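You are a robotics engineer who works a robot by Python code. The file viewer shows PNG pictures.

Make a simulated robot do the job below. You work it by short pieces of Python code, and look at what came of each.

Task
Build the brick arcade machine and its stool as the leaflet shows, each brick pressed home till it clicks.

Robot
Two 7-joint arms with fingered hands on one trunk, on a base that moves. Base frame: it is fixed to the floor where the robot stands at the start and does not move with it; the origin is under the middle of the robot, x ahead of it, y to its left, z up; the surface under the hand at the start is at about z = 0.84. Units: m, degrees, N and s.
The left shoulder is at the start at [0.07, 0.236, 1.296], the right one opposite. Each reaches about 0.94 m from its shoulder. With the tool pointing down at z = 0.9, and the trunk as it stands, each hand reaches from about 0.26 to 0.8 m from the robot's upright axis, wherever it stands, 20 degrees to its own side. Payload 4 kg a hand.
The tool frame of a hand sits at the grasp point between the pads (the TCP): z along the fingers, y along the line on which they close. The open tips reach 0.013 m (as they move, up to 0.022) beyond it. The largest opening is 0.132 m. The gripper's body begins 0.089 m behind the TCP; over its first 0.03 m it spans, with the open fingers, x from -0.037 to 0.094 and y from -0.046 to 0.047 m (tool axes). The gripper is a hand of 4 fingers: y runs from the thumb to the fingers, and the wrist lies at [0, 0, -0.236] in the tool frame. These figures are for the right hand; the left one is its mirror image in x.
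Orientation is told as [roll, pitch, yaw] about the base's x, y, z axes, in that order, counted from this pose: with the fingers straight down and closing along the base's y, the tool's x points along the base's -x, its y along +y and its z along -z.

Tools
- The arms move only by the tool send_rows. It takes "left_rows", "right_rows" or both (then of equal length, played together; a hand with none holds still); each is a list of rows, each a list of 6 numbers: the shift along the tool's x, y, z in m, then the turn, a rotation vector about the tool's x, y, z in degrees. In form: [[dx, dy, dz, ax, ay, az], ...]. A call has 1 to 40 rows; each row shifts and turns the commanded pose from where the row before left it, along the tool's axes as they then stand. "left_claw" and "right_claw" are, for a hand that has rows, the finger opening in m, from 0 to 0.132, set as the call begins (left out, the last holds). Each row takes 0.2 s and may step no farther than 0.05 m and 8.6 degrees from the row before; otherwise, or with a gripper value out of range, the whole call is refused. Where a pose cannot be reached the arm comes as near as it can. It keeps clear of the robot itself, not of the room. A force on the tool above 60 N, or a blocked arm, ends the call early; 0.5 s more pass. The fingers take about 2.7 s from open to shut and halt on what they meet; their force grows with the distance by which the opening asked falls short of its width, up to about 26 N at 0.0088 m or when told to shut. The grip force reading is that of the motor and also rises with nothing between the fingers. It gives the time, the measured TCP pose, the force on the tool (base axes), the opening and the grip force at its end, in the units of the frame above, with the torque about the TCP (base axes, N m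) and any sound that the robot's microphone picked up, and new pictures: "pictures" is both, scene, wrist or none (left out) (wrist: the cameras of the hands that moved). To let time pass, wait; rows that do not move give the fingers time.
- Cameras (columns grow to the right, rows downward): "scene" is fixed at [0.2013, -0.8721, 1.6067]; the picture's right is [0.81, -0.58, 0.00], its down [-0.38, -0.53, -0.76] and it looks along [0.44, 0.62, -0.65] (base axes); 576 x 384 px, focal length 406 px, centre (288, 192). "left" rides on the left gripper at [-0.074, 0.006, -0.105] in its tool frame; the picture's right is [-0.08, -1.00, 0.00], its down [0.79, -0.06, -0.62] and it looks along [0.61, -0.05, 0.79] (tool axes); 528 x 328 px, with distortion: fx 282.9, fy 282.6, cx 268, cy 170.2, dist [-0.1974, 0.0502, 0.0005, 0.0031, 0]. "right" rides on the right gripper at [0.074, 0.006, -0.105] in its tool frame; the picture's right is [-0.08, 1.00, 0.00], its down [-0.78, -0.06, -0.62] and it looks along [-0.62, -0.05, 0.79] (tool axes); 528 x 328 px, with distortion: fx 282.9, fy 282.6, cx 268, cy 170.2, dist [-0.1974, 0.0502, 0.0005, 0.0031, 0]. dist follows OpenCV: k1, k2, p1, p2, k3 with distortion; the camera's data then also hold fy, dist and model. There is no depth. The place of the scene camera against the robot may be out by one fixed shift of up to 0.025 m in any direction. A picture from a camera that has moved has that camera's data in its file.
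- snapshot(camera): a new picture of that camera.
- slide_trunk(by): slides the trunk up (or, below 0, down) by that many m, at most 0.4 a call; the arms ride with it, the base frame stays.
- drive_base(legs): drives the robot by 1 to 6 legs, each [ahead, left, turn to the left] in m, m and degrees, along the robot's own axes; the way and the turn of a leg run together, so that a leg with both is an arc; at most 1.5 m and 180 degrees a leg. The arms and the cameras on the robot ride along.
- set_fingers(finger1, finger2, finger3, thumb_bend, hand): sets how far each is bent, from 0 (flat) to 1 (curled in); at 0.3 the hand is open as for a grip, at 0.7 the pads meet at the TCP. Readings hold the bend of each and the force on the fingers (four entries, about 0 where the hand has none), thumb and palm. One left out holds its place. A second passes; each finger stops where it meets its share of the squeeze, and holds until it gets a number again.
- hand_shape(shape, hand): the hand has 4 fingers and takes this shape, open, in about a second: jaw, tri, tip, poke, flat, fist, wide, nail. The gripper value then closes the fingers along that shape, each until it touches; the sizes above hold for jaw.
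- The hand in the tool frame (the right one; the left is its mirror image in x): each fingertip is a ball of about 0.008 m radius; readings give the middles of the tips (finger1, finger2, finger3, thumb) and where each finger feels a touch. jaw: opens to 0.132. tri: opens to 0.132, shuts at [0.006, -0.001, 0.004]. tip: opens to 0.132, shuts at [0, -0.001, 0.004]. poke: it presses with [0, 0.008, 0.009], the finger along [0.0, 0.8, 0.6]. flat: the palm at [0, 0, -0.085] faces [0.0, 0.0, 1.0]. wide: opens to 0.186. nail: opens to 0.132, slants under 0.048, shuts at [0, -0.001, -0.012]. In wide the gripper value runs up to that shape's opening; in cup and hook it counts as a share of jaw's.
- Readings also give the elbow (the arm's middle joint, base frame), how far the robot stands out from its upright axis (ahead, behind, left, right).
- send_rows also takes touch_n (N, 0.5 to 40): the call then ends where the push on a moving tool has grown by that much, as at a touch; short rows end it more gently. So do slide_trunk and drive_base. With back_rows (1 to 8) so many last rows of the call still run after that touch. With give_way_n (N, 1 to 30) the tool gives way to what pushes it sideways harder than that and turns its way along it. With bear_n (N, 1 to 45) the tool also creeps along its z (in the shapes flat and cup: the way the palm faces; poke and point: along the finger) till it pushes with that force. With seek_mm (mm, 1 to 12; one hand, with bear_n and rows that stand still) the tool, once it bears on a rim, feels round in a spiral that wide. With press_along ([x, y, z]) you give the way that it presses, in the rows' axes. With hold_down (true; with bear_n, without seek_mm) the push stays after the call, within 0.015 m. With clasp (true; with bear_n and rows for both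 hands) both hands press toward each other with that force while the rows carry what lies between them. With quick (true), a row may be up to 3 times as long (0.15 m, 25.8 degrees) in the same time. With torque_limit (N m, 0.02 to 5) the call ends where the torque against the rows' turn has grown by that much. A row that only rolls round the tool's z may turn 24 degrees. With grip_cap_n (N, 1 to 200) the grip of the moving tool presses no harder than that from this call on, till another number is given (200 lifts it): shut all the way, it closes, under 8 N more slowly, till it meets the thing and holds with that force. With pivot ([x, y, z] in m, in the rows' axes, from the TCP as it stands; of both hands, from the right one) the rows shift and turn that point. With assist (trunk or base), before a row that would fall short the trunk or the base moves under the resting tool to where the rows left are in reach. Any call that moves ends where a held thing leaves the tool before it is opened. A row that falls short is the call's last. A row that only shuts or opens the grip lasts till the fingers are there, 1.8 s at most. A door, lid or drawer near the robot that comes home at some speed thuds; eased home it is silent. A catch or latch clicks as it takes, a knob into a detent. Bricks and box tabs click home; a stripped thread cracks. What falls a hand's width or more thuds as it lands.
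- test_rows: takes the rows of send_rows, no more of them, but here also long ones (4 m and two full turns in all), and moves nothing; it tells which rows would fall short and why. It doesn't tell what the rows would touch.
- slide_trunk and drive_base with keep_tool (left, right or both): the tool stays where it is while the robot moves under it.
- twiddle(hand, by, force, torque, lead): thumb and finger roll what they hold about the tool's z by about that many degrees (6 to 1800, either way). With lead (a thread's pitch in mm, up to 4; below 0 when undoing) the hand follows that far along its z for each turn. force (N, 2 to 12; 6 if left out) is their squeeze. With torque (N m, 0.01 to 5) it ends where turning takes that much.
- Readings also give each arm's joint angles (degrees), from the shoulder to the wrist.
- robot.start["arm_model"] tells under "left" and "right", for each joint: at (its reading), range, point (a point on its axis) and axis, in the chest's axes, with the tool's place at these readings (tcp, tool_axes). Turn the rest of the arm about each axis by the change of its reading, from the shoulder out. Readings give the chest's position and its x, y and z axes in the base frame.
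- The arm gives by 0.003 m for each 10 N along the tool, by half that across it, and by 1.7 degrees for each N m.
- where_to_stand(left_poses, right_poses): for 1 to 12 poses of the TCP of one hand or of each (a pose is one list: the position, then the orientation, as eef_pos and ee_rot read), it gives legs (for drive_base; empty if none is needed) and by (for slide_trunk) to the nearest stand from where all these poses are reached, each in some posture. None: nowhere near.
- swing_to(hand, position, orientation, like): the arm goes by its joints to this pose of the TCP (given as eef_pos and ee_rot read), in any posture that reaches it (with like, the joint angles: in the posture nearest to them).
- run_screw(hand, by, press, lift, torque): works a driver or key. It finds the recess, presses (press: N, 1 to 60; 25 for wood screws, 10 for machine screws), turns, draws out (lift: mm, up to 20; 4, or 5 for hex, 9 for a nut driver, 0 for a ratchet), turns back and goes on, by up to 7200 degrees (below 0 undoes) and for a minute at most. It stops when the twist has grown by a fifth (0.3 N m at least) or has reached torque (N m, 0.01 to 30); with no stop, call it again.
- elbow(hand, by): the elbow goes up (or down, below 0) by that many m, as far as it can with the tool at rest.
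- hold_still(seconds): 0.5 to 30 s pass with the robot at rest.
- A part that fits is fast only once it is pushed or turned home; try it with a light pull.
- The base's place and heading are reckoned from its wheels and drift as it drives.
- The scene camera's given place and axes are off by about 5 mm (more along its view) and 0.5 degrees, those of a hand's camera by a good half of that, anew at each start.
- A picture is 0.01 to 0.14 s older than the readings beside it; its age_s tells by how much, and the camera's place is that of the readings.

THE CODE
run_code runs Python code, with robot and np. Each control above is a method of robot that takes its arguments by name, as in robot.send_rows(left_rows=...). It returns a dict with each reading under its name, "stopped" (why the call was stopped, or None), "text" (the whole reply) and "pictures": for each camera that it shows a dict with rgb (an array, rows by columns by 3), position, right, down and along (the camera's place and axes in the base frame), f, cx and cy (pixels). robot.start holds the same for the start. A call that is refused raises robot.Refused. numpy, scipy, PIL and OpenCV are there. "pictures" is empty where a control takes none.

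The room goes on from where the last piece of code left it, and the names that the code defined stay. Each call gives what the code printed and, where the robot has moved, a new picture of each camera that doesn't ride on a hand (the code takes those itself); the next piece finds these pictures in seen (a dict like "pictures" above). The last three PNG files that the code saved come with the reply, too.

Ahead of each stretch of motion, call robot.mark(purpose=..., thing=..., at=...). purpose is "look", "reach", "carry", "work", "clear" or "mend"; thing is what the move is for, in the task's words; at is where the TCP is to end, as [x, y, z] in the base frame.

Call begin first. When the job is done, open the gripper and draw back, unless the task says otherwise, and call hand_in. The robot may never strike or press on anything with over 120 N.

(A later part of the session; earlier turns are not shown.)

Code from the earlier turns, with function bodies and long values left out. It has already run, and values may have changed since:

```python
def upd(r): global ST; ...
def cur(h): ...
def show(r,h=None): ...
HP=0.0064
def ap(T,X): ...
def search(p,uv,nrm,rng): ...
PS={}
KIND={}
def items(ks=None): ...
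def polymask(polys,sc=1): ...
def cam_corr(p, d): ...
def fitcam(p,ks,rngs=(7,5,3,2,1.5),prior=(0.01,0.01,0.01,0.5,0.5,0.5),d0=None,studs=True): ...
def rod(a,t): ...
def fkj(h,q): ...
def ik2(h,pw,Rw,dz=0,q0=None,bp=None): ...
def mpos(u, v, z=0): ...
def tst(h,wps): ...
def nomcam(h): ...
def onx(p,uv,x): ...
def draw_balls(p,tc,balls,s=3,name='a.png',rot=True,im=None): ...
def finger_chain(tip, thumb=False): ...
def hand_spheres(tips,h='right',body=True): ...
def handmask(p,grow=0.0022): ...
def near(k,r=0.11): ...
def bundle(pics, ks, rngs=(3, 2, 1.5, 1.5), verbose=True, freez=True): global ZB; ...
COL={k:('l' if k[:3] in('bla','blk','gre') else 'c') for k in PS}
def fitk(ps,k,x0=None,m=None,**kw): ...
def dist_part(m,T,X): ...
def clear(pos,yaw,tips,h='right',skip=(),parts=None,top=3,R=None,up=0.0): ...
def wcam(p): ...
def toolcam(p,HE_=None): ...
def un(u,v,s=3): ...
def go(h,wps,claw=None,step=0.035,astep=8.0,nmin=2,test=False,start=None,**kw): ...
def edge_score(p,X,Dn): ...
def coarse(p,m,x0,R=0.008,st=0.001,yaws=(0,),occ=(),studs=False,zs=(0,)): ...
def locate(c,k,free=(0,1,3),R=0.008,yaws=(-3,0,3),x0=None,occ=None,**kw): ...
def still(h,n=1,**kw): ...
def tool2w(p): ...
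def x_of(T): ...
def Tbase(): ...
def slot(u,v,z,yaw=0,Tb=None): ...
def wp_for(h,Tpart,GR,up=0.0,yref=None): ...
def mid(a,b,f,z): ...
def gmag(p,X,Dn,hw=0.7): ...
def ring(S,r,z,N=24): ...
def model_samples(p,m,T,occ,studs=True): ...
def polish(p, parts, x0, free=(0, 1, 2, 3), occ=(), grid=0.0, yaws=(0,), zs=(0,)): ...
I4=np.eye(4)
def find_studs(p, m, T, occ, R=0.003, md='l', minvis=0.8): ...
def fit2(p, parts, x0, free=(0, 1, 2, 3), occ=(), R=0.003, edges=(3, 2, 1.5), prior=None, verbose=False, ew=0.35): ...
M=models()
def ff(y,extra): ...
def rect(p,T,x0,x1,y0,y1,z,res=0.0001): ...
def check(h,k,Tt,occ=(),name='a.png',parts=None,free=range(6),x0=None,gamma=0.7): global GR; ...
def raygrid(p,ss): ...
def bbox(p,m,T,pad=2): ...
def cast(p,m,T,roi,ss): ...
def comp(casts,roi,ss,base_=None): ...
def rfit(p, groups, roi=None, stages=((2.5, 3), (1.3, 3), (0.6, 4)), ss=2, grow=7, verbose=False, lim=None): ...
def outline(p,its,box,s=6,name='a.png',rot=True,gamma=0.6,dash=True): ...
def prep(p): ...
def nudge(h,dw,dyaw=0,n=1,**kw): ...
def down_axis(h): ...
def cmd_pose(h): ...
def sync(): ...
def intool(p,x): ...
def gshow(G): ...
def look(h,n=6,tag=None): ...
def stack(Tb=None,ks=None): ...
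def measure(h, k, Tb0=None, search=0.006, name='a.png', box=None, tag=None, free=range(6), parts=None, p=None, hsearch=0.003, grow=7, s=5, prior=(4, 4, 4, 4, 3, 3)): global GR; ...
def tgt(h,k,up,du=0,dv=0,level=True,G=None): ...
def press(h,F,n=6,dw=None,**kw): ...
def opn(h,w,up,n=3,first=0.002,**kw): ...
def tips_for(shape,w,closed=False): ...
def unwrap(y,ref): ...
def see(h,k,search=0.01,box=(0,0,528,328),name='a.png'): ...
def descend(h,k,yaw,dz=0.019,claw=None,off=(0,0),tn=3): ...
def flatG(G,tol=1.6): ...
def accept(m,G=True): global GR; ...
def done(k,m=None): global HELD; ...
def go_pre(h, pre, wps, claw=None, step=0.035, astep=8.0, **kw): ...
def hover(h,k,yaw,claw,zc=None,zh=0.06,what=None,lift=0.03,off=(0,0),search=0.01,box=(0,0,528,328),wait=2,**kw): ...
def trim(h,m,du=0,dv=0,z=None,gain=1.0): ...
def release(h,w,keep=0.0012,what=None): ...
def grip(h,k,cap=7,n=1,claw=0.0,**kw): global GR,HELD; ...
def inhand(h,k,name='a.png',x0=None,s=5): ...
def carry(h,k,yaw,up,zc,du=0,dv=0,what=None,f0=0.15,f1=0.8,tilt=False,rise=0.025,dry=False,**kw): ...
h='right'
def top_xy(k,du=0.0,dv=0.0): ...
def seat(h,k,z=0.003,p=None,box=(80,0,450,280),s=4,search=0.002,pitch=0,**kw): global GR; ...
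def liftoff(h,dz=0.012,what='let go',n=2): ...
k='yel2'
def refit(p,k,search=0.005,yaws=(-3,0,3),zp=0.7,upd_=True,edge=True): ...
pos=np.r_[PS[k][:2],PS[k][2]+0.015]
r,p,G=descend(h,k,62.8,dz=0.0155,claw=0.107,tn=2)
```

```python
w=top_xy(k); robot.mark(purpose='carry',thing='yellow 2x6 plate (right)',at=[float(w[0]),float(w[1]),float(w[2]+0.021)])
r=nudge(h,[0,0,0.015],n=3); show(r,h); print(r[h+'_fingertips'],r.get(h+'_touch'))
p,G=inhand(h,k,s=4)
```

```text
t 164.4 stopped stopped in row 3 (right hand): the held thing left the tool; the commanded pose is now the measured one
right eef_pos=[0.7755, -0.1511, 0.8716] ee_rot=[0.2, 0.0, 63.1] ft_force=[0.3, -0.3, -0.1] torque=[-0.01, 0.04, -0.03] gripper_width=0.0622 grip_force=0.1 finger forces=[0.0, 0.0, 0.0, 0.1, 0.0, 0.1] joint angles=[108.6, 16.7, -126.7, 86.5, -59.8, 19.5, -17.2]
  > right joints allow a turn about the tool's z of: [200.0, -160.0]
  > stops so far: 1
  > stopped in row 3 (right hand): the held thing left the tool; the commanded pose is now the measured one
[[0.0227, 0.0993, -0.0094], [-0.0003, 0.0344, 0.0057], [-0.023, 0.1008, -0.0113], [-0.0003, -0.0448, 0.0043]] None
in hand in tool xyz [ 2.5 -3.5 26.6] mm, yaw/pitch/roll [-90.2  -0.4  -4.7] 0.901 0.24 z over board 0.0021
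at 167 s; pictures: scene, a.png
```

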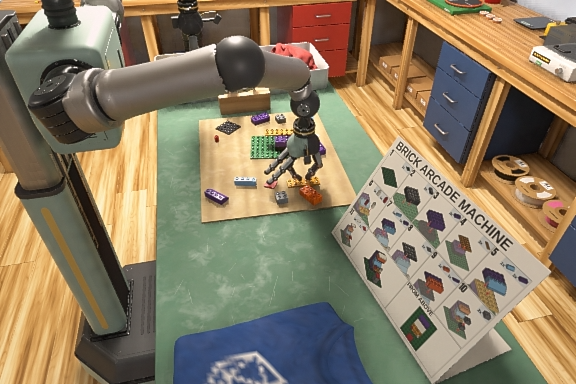

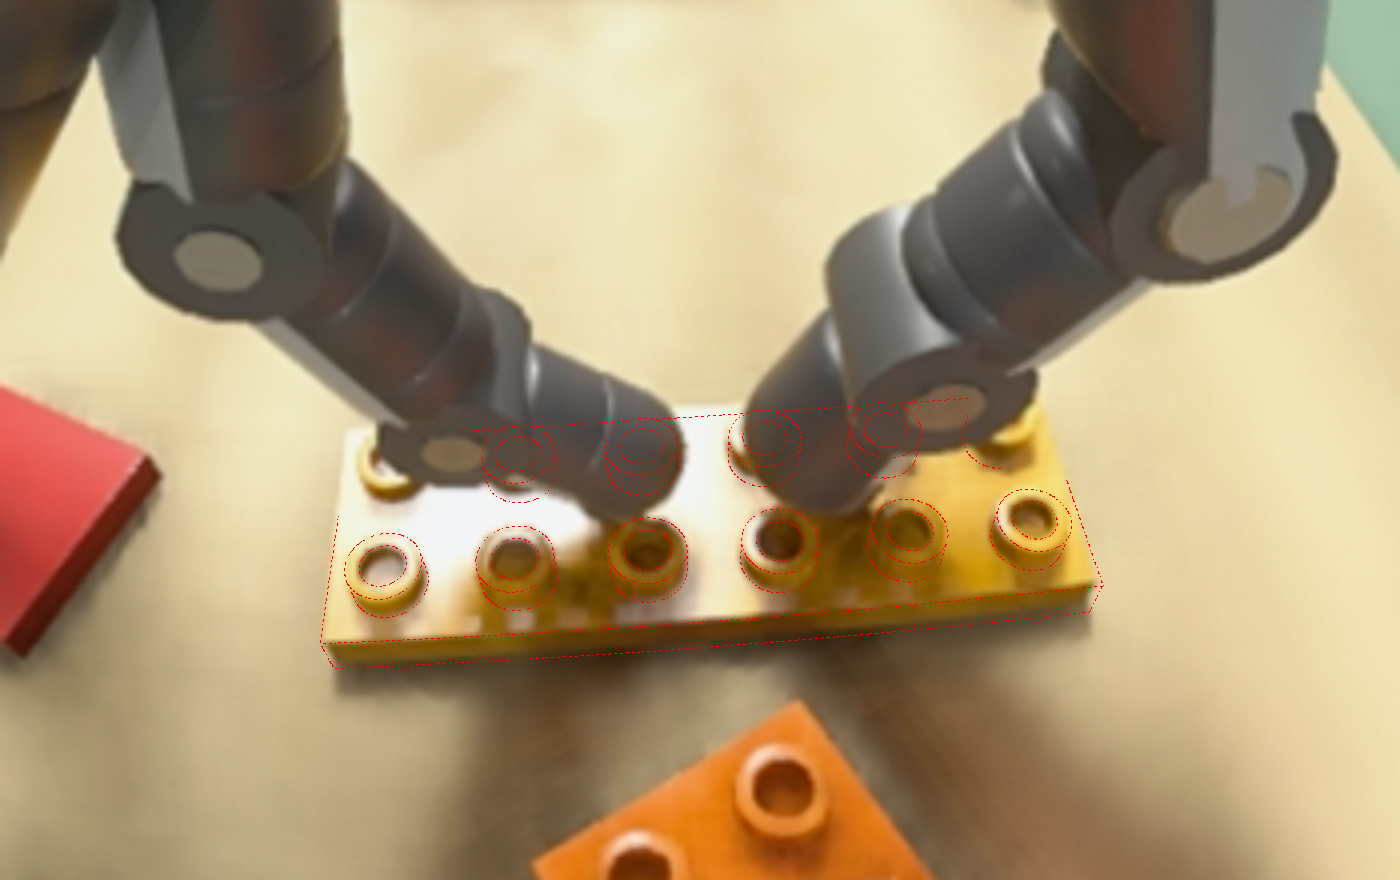

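```python
HELD=set()
robot.mark(purpose='mend',thing='yellow 2x6 plate (right)',at=[float(PS[k][0]),float(PS[k][1]),0.859])
R=cur(h)[1]; up=[float(v) for v in R.T@[0,0,0.003]]
r=upd(robot.send_rows(right_rows=[up+[0,0,0]]+[[0]*6]*7,right_claw=0.107)); show(r,h); print(r[h+'_fingertips'])
p=look(h,tag='see yel2'); refit(p,k,0.004,zp=2); refit(p,'redt',0.004,zp=2)
outline(wcam(p),items(['yel2','redt','orange']),(90,40,440,260),4,'a.png',gamma=1.0)
```

```text
t 168.7 stopped None
right eef_pos=[0.7754, -0.1507, 0.8733] ee_rot=[0.2, 0.0, 63.1] ft_force=[0.0, 0.1, 0.5] torque=[-0.02, -0.04, -0.03] gripper_width=0.1055 grip_force=0.2 finger forces=[0.1, 0.0, 0.0, 0.0, 0.0, 0.0] joint angles=[108.8, 16.8, -126.6, 86.7, -59.9, 19.6, -17.1]
  > right joints allow a turn about the tool's z of: [200.0, -160.0]
  > stops so far: 1
[[0.023, 0.1036, -0.0117], [0.0, 0.0607, 0.0059], [-0.0222, 0.1013, -0.0098], [0.0002, -0.0626, 0.0043]]
yel2 edge [  0.777   -0.1544   0.8468 -26.7611] render [  0.7776  -0.1536   0.845  -27.0193] moved [ 4.1 -3.7 -1.8] 0.48 0.09 | in tool xyz [ 1.6 -3.4 28.3] mm, yaw/pitch/roll [-90.1  -0.2   0. ]
redt edge [  0.6941  -0.1028   0.8439 -54.1098] render [  0.693   -0.1034   0.8435 -54.8523] moved [-0.2  0.4 -0.4] 0.658 0.24 | in tool xyz [-4.9 94.8 30.1] mm, yaw/pitch/roll [-118.    -0.2    0.1]
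at 169 s; pictures: scene, a.png
```

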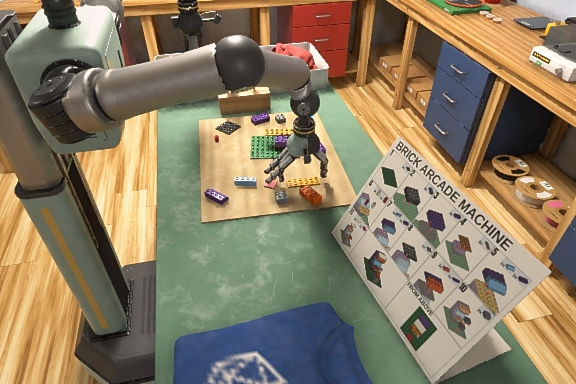

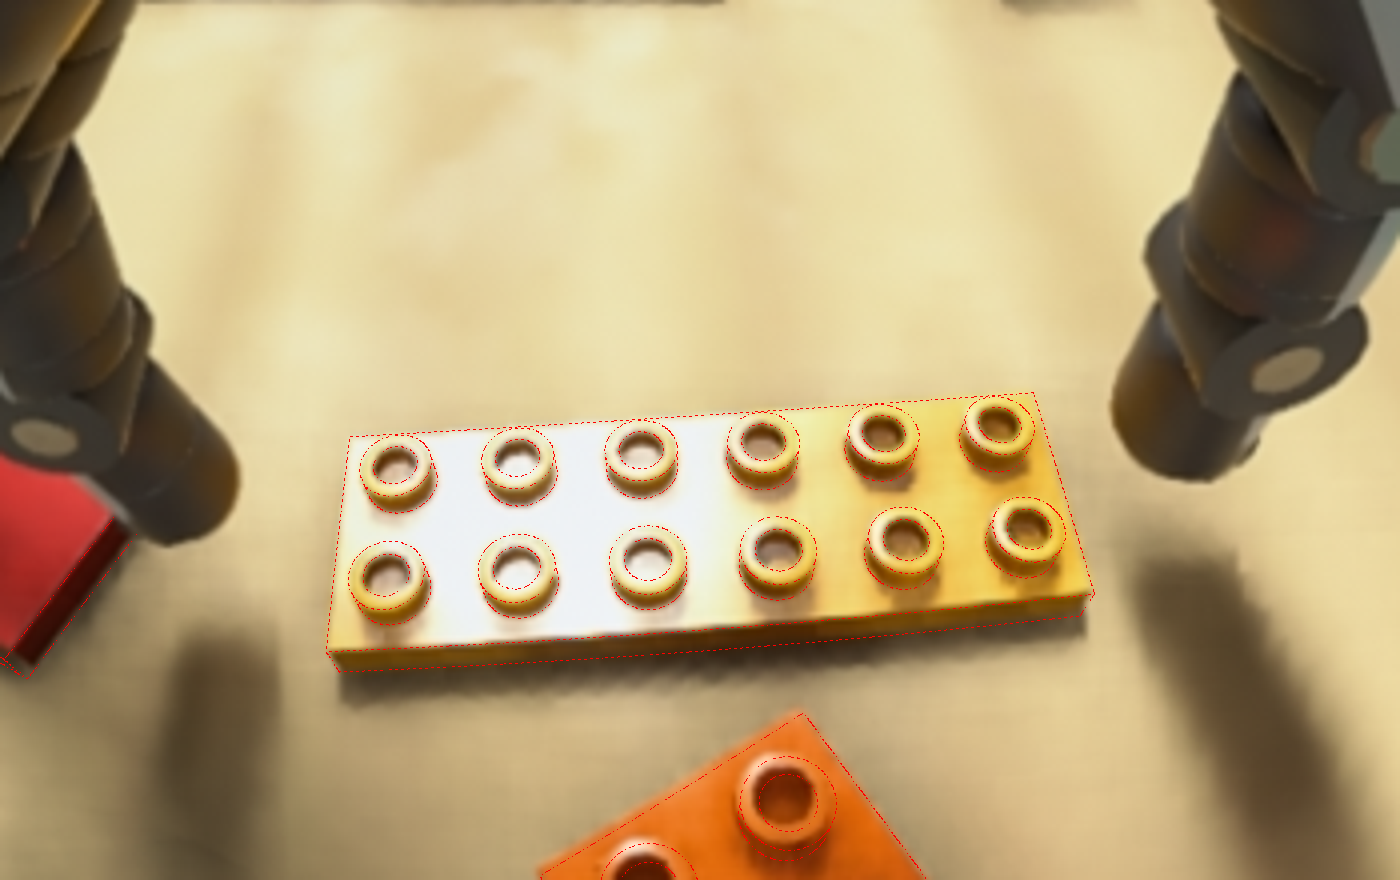

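```python
rows=[[0.0008,-0.0011,0.006,-0.4,0,0]]*2
r=upd(robot.send_rows(right_rows=rows,touch_n=3)); show(r,h)
r=press(h,6,6); print(r.get(h+'_touch'))
p=look(h,tag='see yel2'); refit(p,k,0.003,zp=3)
outline(wcam(p),items(['yel2','redt','orange']),(90,40,440,260),4,'a.png',gamma=1.0)
```

```text
t 169.6 stopped None
right eef_pos=[0.7764, -0.1525, 0.8619] ee_rot=[0.7, 0.2, 63.0] ft_force=[-0.3, 0.7, 0.2] torque=[0.01, 0.01, 0.0] gripper_width=0.106 grip_force=0.0 finger forces=[0.0, 0.0, 0.0, 0.0, 0.0, 0.1] joint angles=[107.4, 16.3, -127.1, 85.1, -59.5, 19.7, -17.9]
  > right joints allow a turn about the tool's z of: [200.0, -160.0]
  > stops so far: 1
t 171.0 stopped None
right eef_pos=[0.7769, -0.1522, 0.8591] ee_rot=[0.6, -0.1, 63.1] ft_force=[-0.5, -0.8, 6.0] torque=[-0.03, -0.05, 0.02] gripper_width=0.106 grip_force=0.0 finger forces=[0.0, 0.3, 0.0, 0.0, 0.2, 0.0] joint angles=[107.0, 16.2, -127.2, 84.7, -59.2, 19.3, -18.1]
  > right joints allow a turn about the tool's z of: [200.0, -160.0]
  > stops so far: 1
mean [-0.06, -0.42, 4.12] [[0.023, 0.1036, -0.0117], [0.0001, 0.062, 0.0039], [-0.0222, 0.1013, -0.0098], [0.0005, -0.0637, 0.0029]]
None
yel2 edge [  0.7773  -0.1529   0.845  -26.85  ] render [  0.7771  -0.1532   0.8455 -26.9935] moved [-0.5  0.5  0.5] 0.496 0.05 | in tool xyz [ 0.8 -0.8 13.6] mm, yaw/pitch/roll [-90.1  -0.6  -0.1]
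at 171 s; pictures: scene, a.png
```

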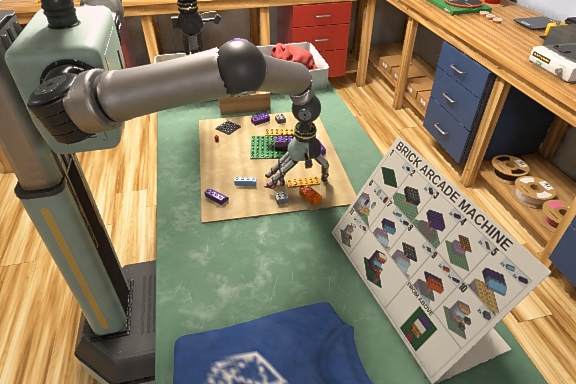

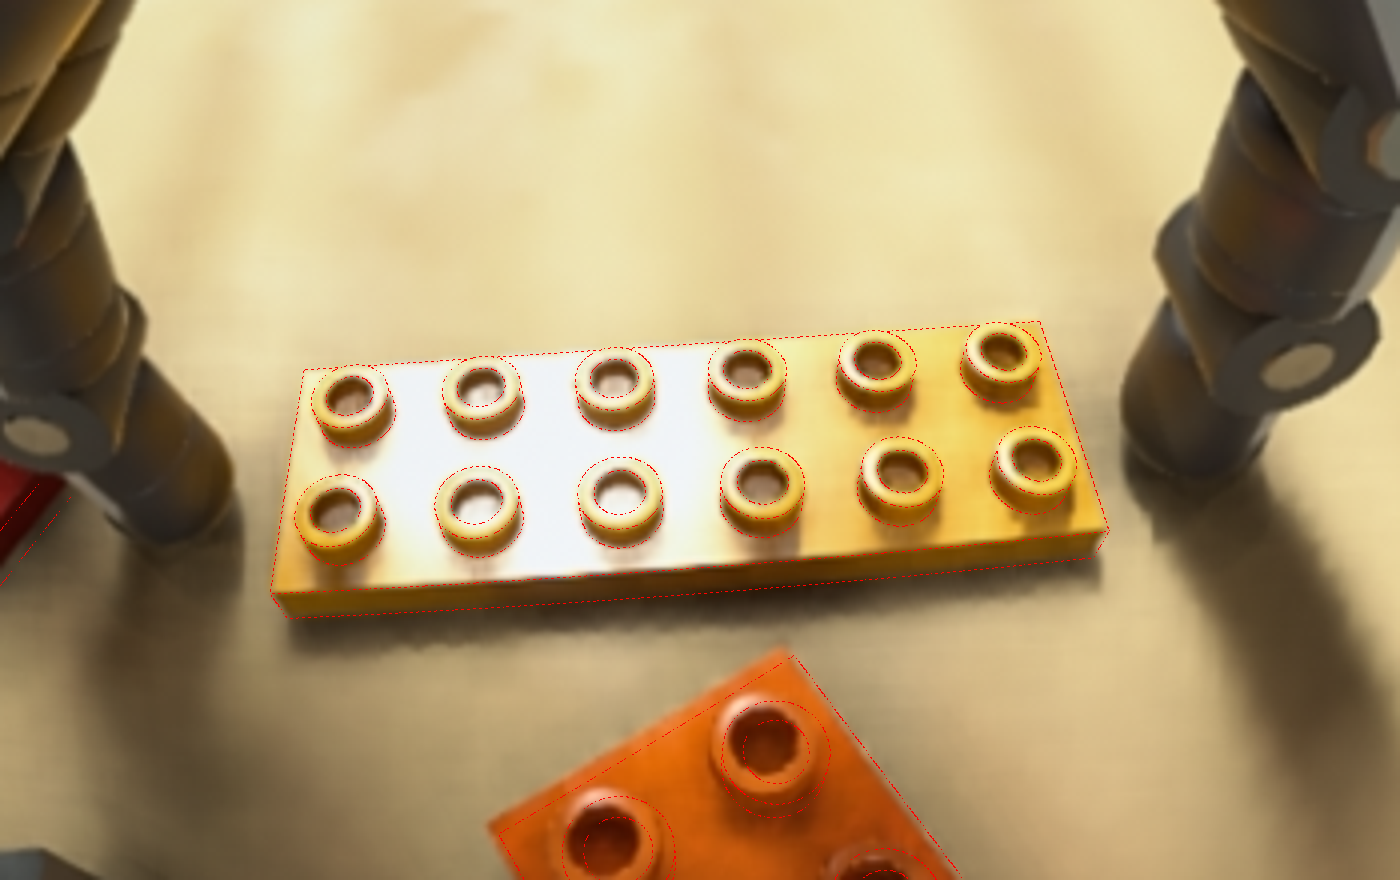

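```python
r=grip(h,k,cap=5,n=8,bear_n=4)
```

```text
t 173.1 stopped None
right eef_pos=[0.7767, -0.1513, 0.8606] ee_rot=[1.3, -0.1, 63.1] ft_force=[-0.4, 0.9, 6.8] torque=[0.04, 0.04, -0.02] gripper_width=0.0768 grip_force=4.7 finger forces=[0.0, 7.6, 0.0, 0.0, 4.1, 0.0] joint angles=[107.1, 16.1, -127.2, 84.4, -59.5, 20.3, -18.4]
  > right joints allow a turn about the tool's z of: [200.0, -160.0]
  > stops so far: 1
[[0.0232, 0.0904, -0.0029], [-0.0001, 0.0451, 0.0051], [-0.0238, 0.091, -0.0032], [-0.0007, -0.0508, 0.0041]] [None, [0.0006, 0.0453, 0.0108], None, [-0.0002, -0.0494, 0.0067]]
gripped in tool xyz [ 1.  -2.1 15.5] mm, yaw/pitch/roll [-90.1  -1.3  -0.1] 0.518
at 173 s; pictures: scene, b.png
```

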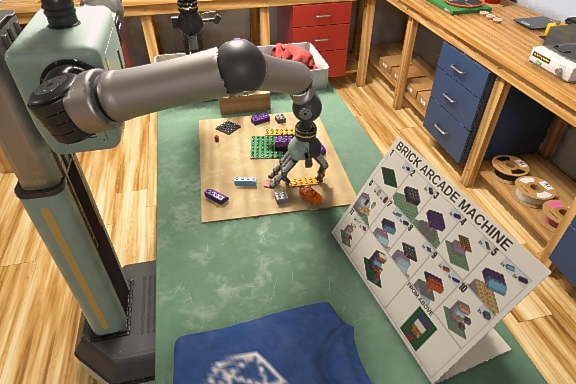

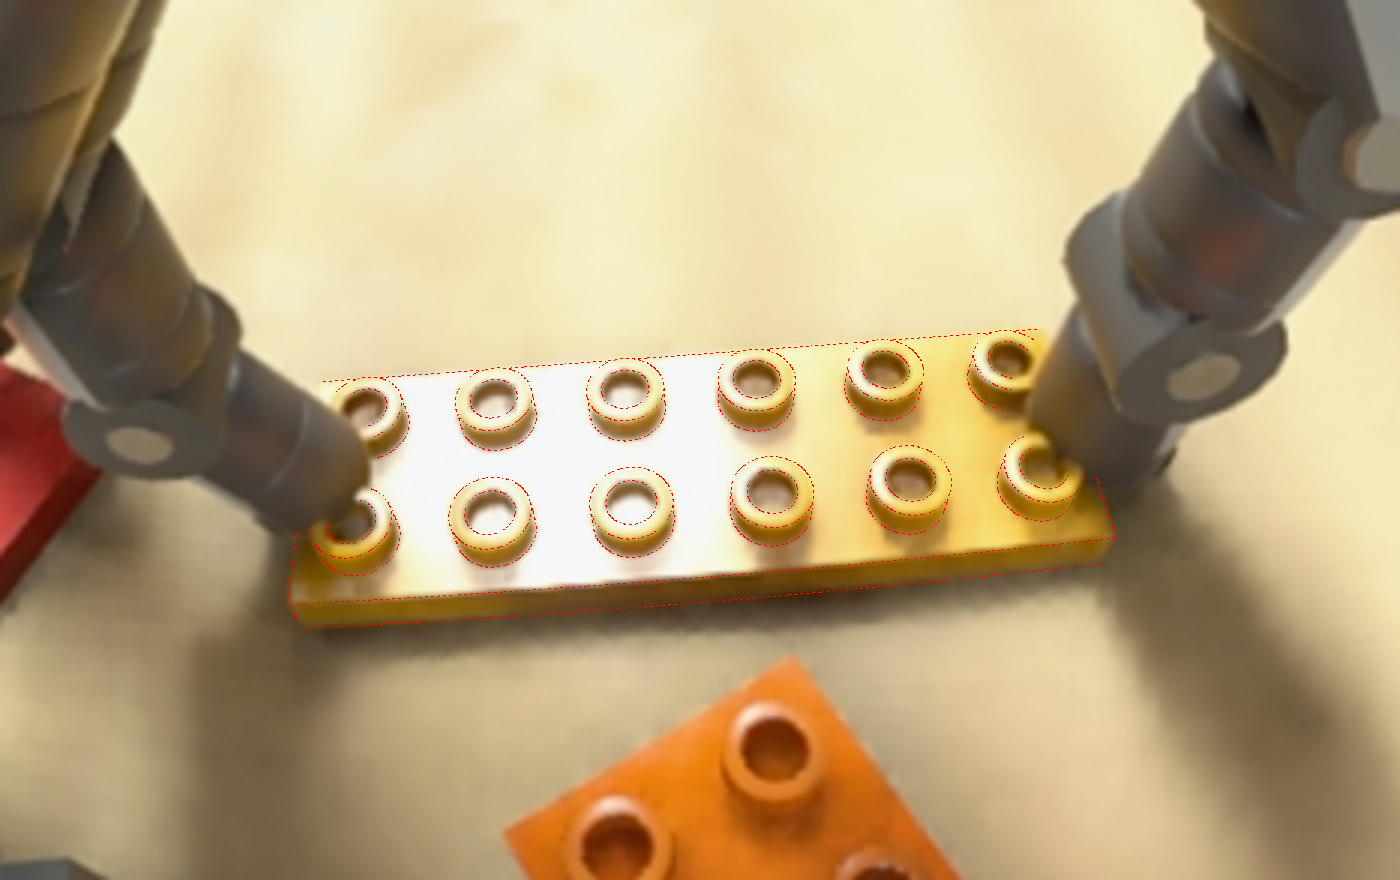

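```python
w=top_xy(k); robot.mark(purpose='carry',thing='yellow 2x6 plate (right)',at=[float(w[0]),float(w[1]),float(w[2]+0.021)])
r=nudge(h,[0,0,0.015],n=3); show(r,h); print(r[h+'_fingertips'],r.get(h+'_touch'))
if not r['stopped']: p,G=inhand(h,k,s=4)
```

```text
t 174.2 stopped None
right eef_pos=[0.7769, -0.1523, 0.8749] ee_rot=[0.9, 0.0, 63.1] ft_force=[-0.8, 0.5, -0.3] torque=[0.05, 0.02, 0.0] gripper_width=0.0686 grip_force=5.0 finger forces=[0.0, 1.4, 0.0, 0.0, 1.9, 0.0] joint angles=[108.4, 16.5, -126.5, 85.3, -60.5, 20.8, -18.2]
  > right joints allow a turn about the tool's z of: [200.0, -160.0]
  > stops so far: 1
[[0.0232, 0.0824, 0.0017], [0.0001, 0.0382, 0.0055], [-0.0228, 0.0827, 0.0012], [0.0001, -0.0479, 0.0047]] [None, [0.0021, 0.0393, 0.0141], None, [0.0023, -0.0512, 0.0135]]
in hand in tool xyz [ 1.5 -9.  20.7] mm, yaw/pitch/roll [-90.6   4.1  -1.4] 0.617 0.08 z over board 0.0112
at 174 s; pictures: scene, a.png
```

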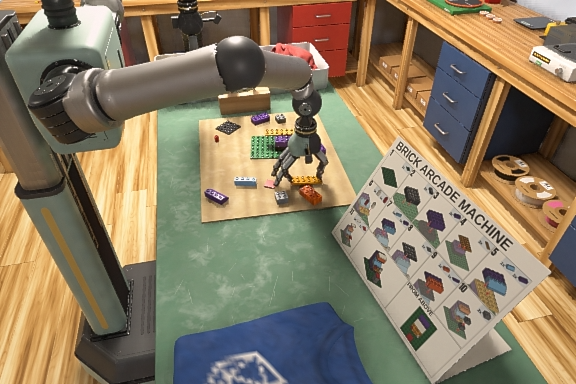

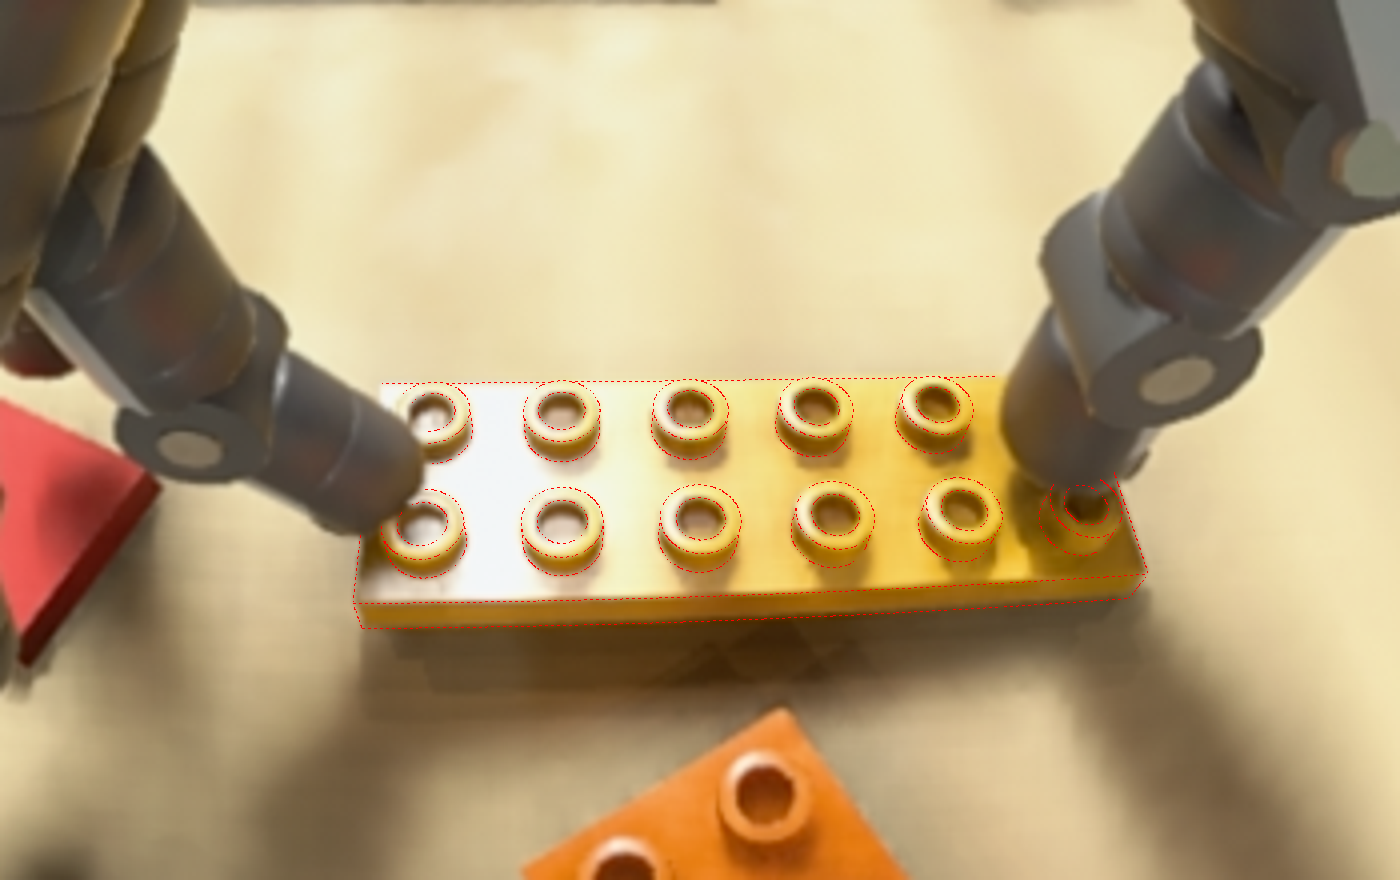

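```python
GR=G
r=carry(h,k,57,0.014,0.948,dv=-0.002,tilt=True,what='yellow 2x6 plate (right)',f0=0.12)
if not r['stopped']:
    m=measure(h,k,box=(80,0,450,280),s=4)
```

```text
to [ 0.8132  0.0306  0.9243 56.2566 -4.0749 -1.3587]
t 176.6 stopped None
right eef_pos=[0.814, 0.0278, 0.9224] ee_rot=[-4.2, -1.4, 56.3] ft_force=[-0.1, 0.1, -1.2] torque=[0.0, -0.04, -0.03] gripper_width=0.0686 grip_force=5.4 finger forces=[0.0, 1.4, 0.0, 0.0, 1.9, 0.1] joint angles=[109.9, -2.0, -114.8, 82.4, -66.1, 18.5, 5.4]
  > right joints allow a turn about the tool's z of: [170.0, -200.0]
  > stops so far: 1
[[0.0232, 0.0824, 0.0017], [0.0001, 0.0382, 0.0055], [-0.0234, 0.0815, 0.0022], [0.0001, -0.0479, 0.0047]]
base [  0.8168   0.0492   0.8448 -34.1984   0.       0.    ] moved [-1.4  1.3 -0.7] 0.1 0.597 0.1
held in tool xyz [ 1.4 -9.  21. ] mm, yaw/pitch/roll [-90.6   4.   -1.5]  vs slot (u back+, v left+, z) mm [ 4.2 -4.1 12.6] yaw/roll/pitch [-0.1 -0.1 -0.2]
at 177 s; pictures: scene, a.png
```

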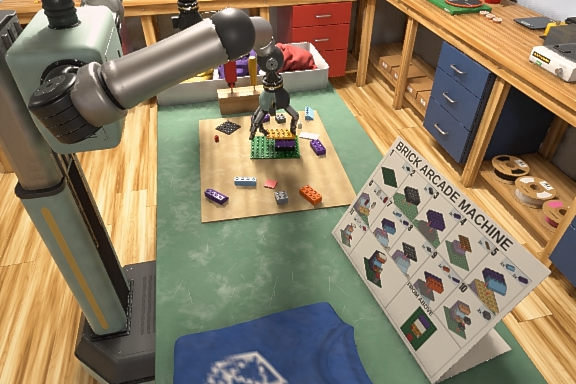

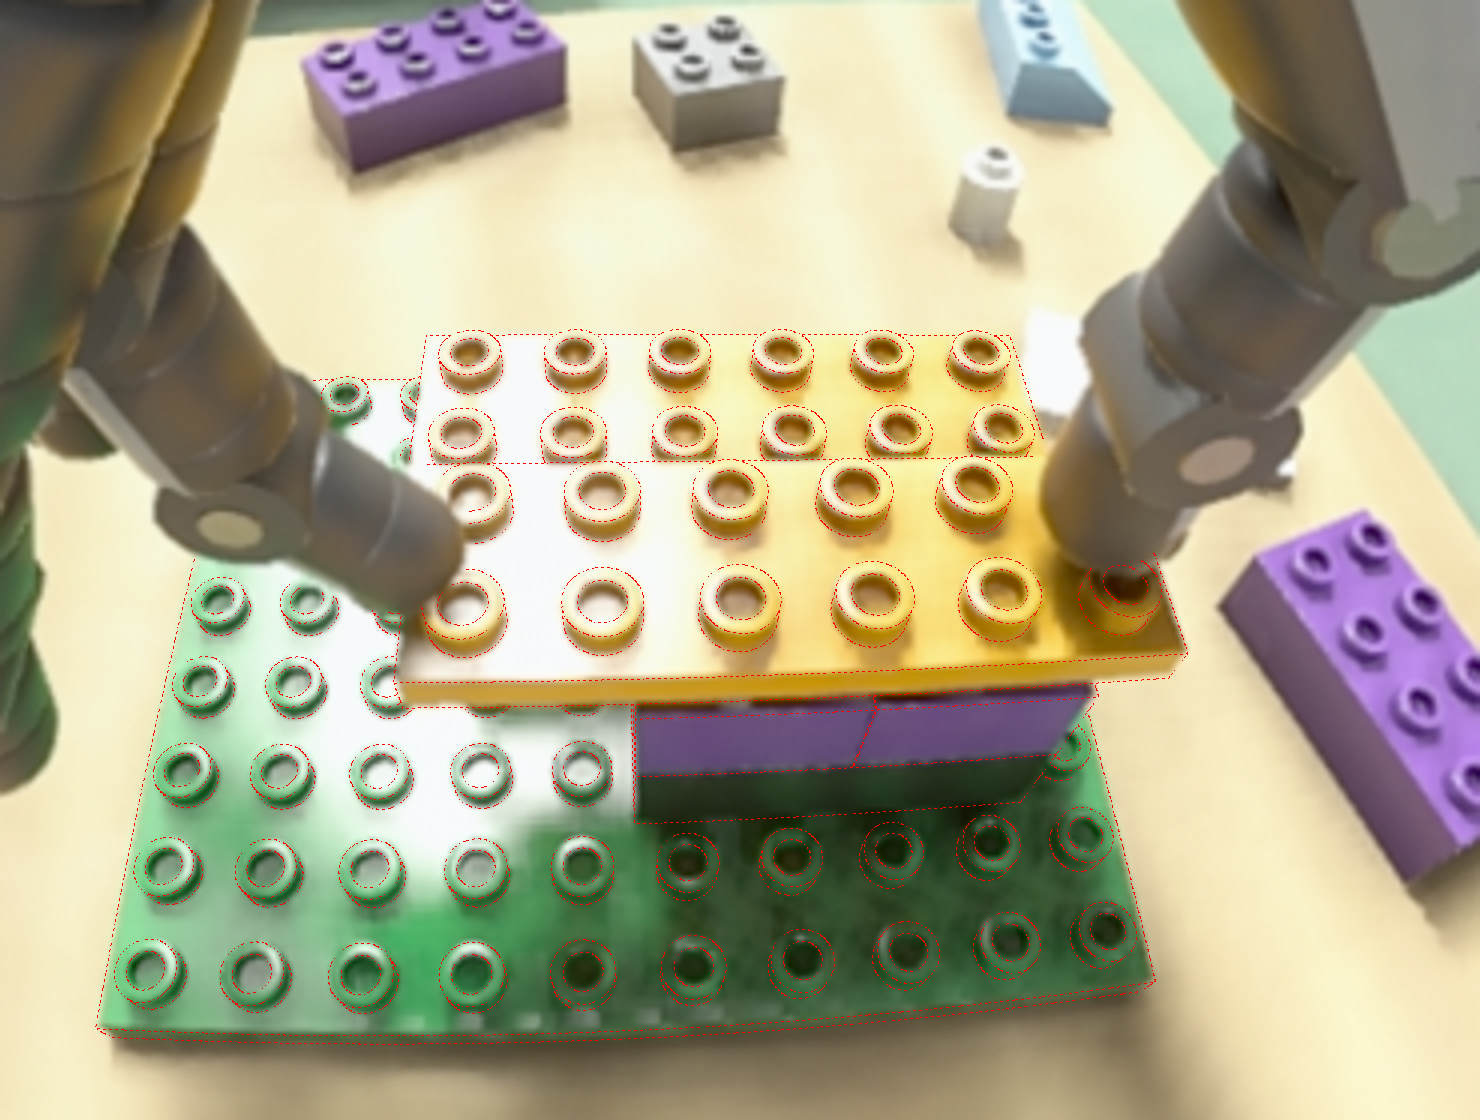

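```python
accept(m); r=trim(h,m,dv=-0.0007,z=0.0058)
m=measure(h,k,search=0,hsearch=0,box=(80,0,450,280),s=4)
```

```text
t 177.1 stopped None
right eef_pos=[0.8122, 0.0341, 0.9157] ee_rot=[-4.2, -1.4, 56.4] ft_force=[-0.4, 0.2, 0.2] torque=[0.02, -0.03, -0.01] gripper_width=0.0686 grip_force=5.2 finger forces=[0.0, 1.4, 0.0, 0.1, 1.9, 0.0] joint angles=[109.1, -2.6, -114.8, 82.4, -65.8, 17.7, 6.0]
  > right joints allow a turn about the tool's z of: [170.0, -200.0]
  > stops so far: 1
base [  0.8165   0.0491   0.8454 -34.1608   0.       0.    ] moved [-0.3 -0.1  0.6] 0.04 0.601 0.08
held in tool xyz [ 1.4 -9.  20.9] mm, yaw/pitch/roll [-90.5   4.1  -1.6]  vs slot (u back+, v left+, z) mm [-0.6  0.4  5.3] yaw/roll/pitch [ 0.1 -0.2 -0. ]
at 177 s; pictures: scene, a.png
```

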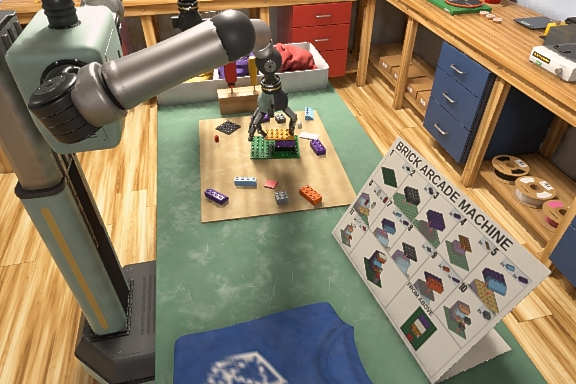

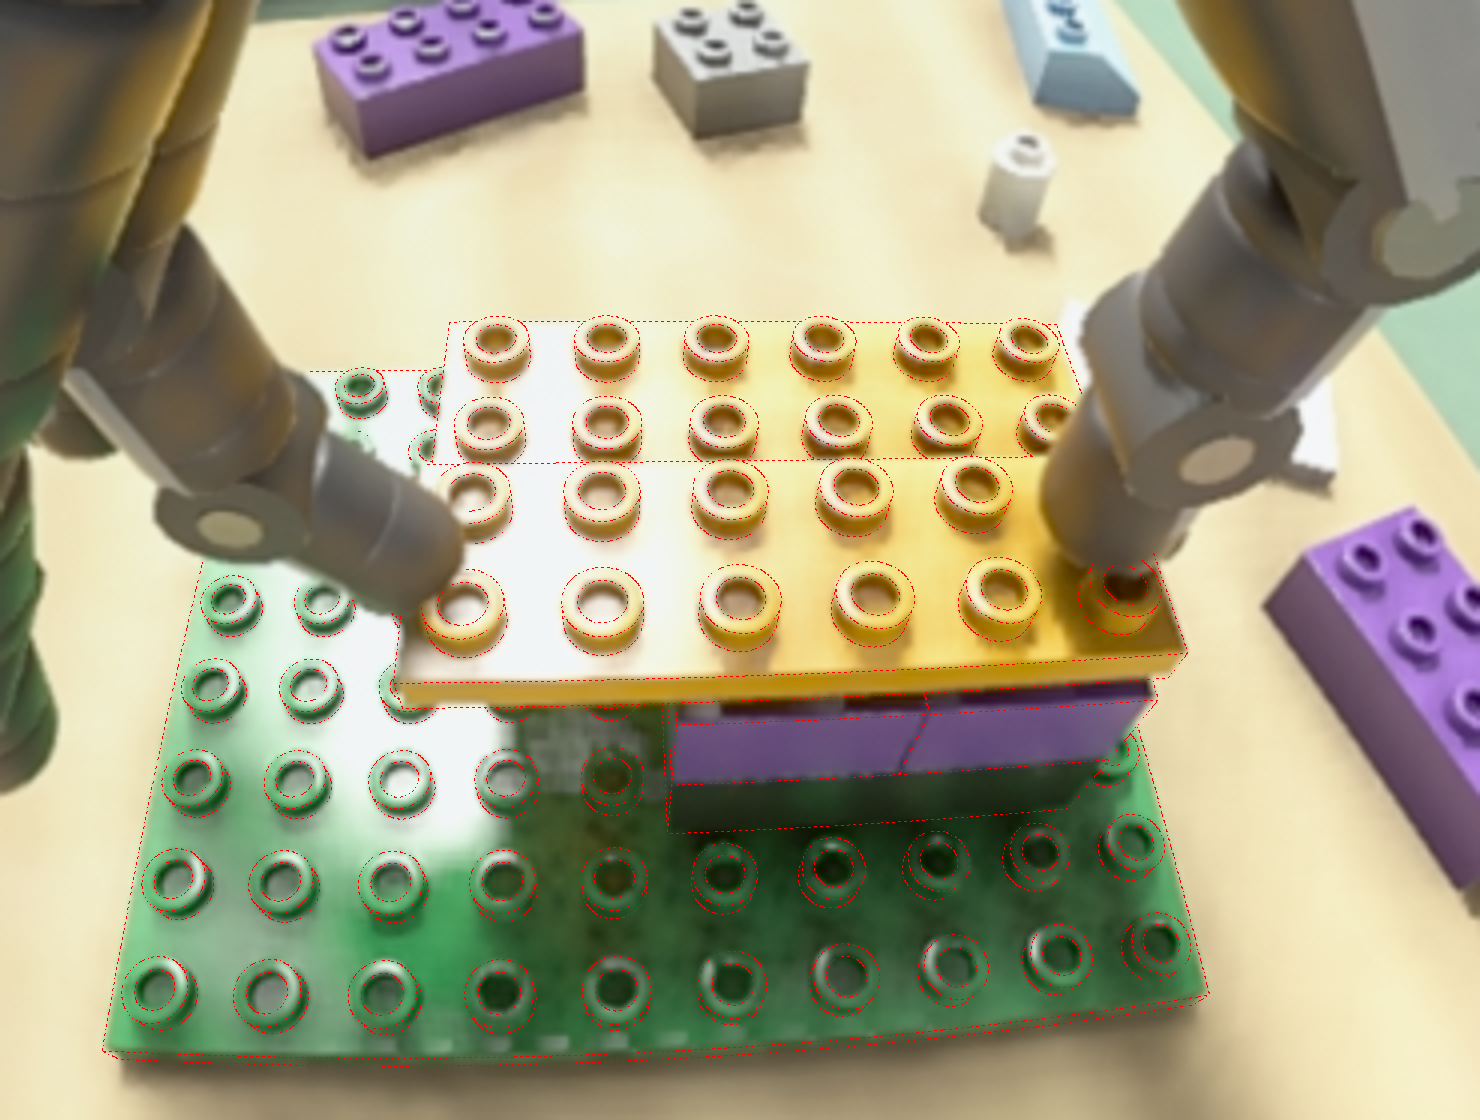

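```python
accept(m); r=trim(h,m,dv=0.0,z=0.003)
m=measure(h,k,search=0,hsearch=0,box=(80,0,450,280),s=4)
```

```text
t 177.5 stopped None
right eef_pos=[0.8131, 0.0326, 0.9141] ee_rot=[-4.2, -1.4, 56.4] ft_force=[-0.3, 0.6, 0.1] torque=[-0.01, 0.01, 0.03] gripper_width=0.0686 grip_force=4.5 finger forces=[0.1, 1.9, 0.0, 0.1, 2.0, 0.1] joint angles=[108.9, -2.5, -114.9, 82.3, -65.7, 17.6, 5.9]
  > right joints allow a turn about the tool's z of: [170.0, -200.0]
  > stops so far: 1
base [  0.8171   0.0482   0.8455 -34.1409   0.       0.    ] moved [ 0.6 -0.8  0.1] 0.02 0.6 0.13
held in tool xyz [ 1. -9. 21.] mm, yaw/pitch/roll [-90.8   3.9  -0.2]  vs slot (u back+, v left+, z) mm [-0.   0.4  3.5] yaw/roll/pitch [-0.3  1.3 -0.3]
at 178 s; pictures: scene, a.png
```

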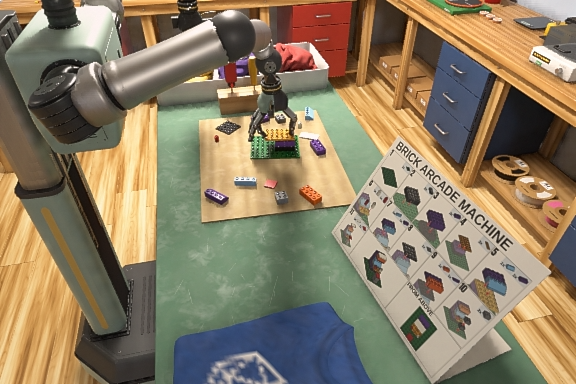

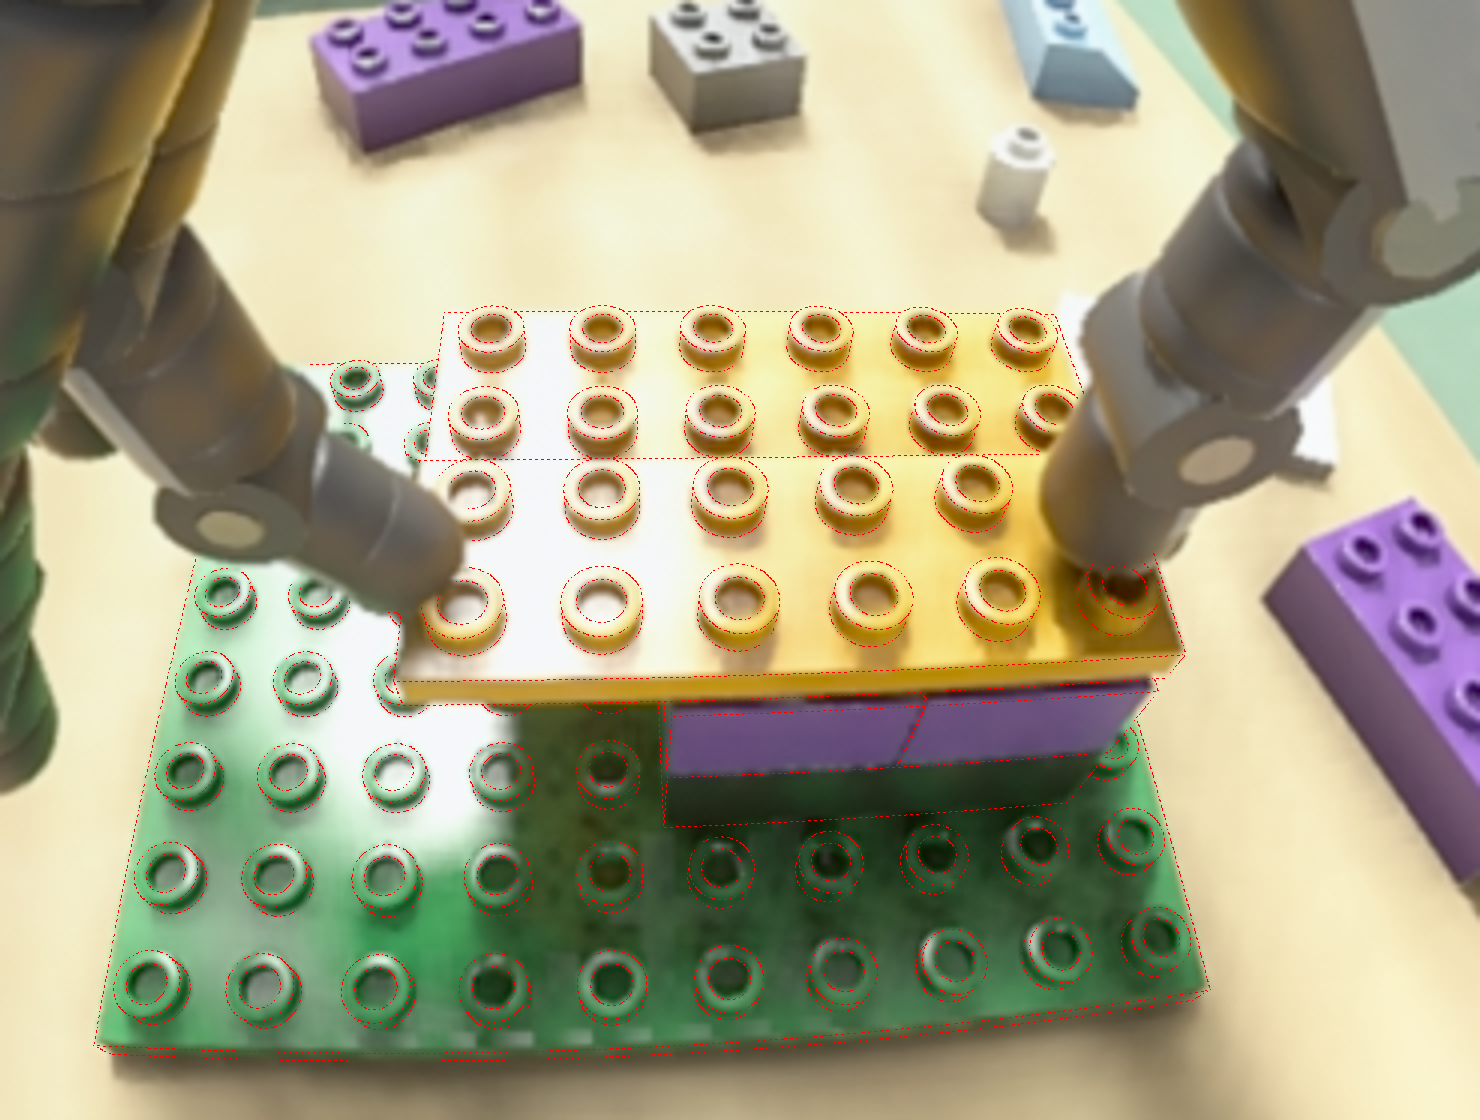

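```python
accept(m)
q=top_xy(k,0.013); zt=q[2]+0.0035+HP+0.0043
robot.mark(purpose='work',thing='yellow 2x6 plate (right)',at=[float(q[0]),float(q[1]),float(zt+0.006)])
d=np.array(down_axis(h)); r=upd(robot.send_rows(right_rows=[[float(v) for v in -d*u]+[0,0,0] for u in (0,0.002,0.006)],right_claw=0.08)); show(r,h)
p=look(h); m=seat(h,k,0.0035,p=p,search=0.006)
```

```text
t 179.2 stopped None
right eef_pos=[0.812, 0.0338, 0.923] ee_rot=[-4.2, -1.4, 56.4] ft_force=[0.4, 0.3, -0.6] torque=[0.03, -0.01, 0.04] gripper_width=0.0795 grip_force=0.0 finger forces=[0.0, 0.1, 0.0, 0.1, 0.0, 0.0] joint angles=[109.6, -2.5, -114.3, 82.4, -66.3, 18.2, 5.9]
  > right joints allow a turn about the tool's z of: [170.0, -200.0]
  > stops so far: 1
base [  0.8161   0.0484   0.8463 -34.1853   0.       0.    ] moved [-1.   0.2  0.8] -0.04 0.584 0.11
held in tool xyz [ 2.  -9.  29.3] mm, yaw/pitch/roll [-90.8   4.3  -1.4]  vs slot (u back+, v left+, z) mm [0.  0.4 3.2] yaw/roll/pitch [-0.2  0.   0.1]
at 179 s; pictures: scene, a.png
```

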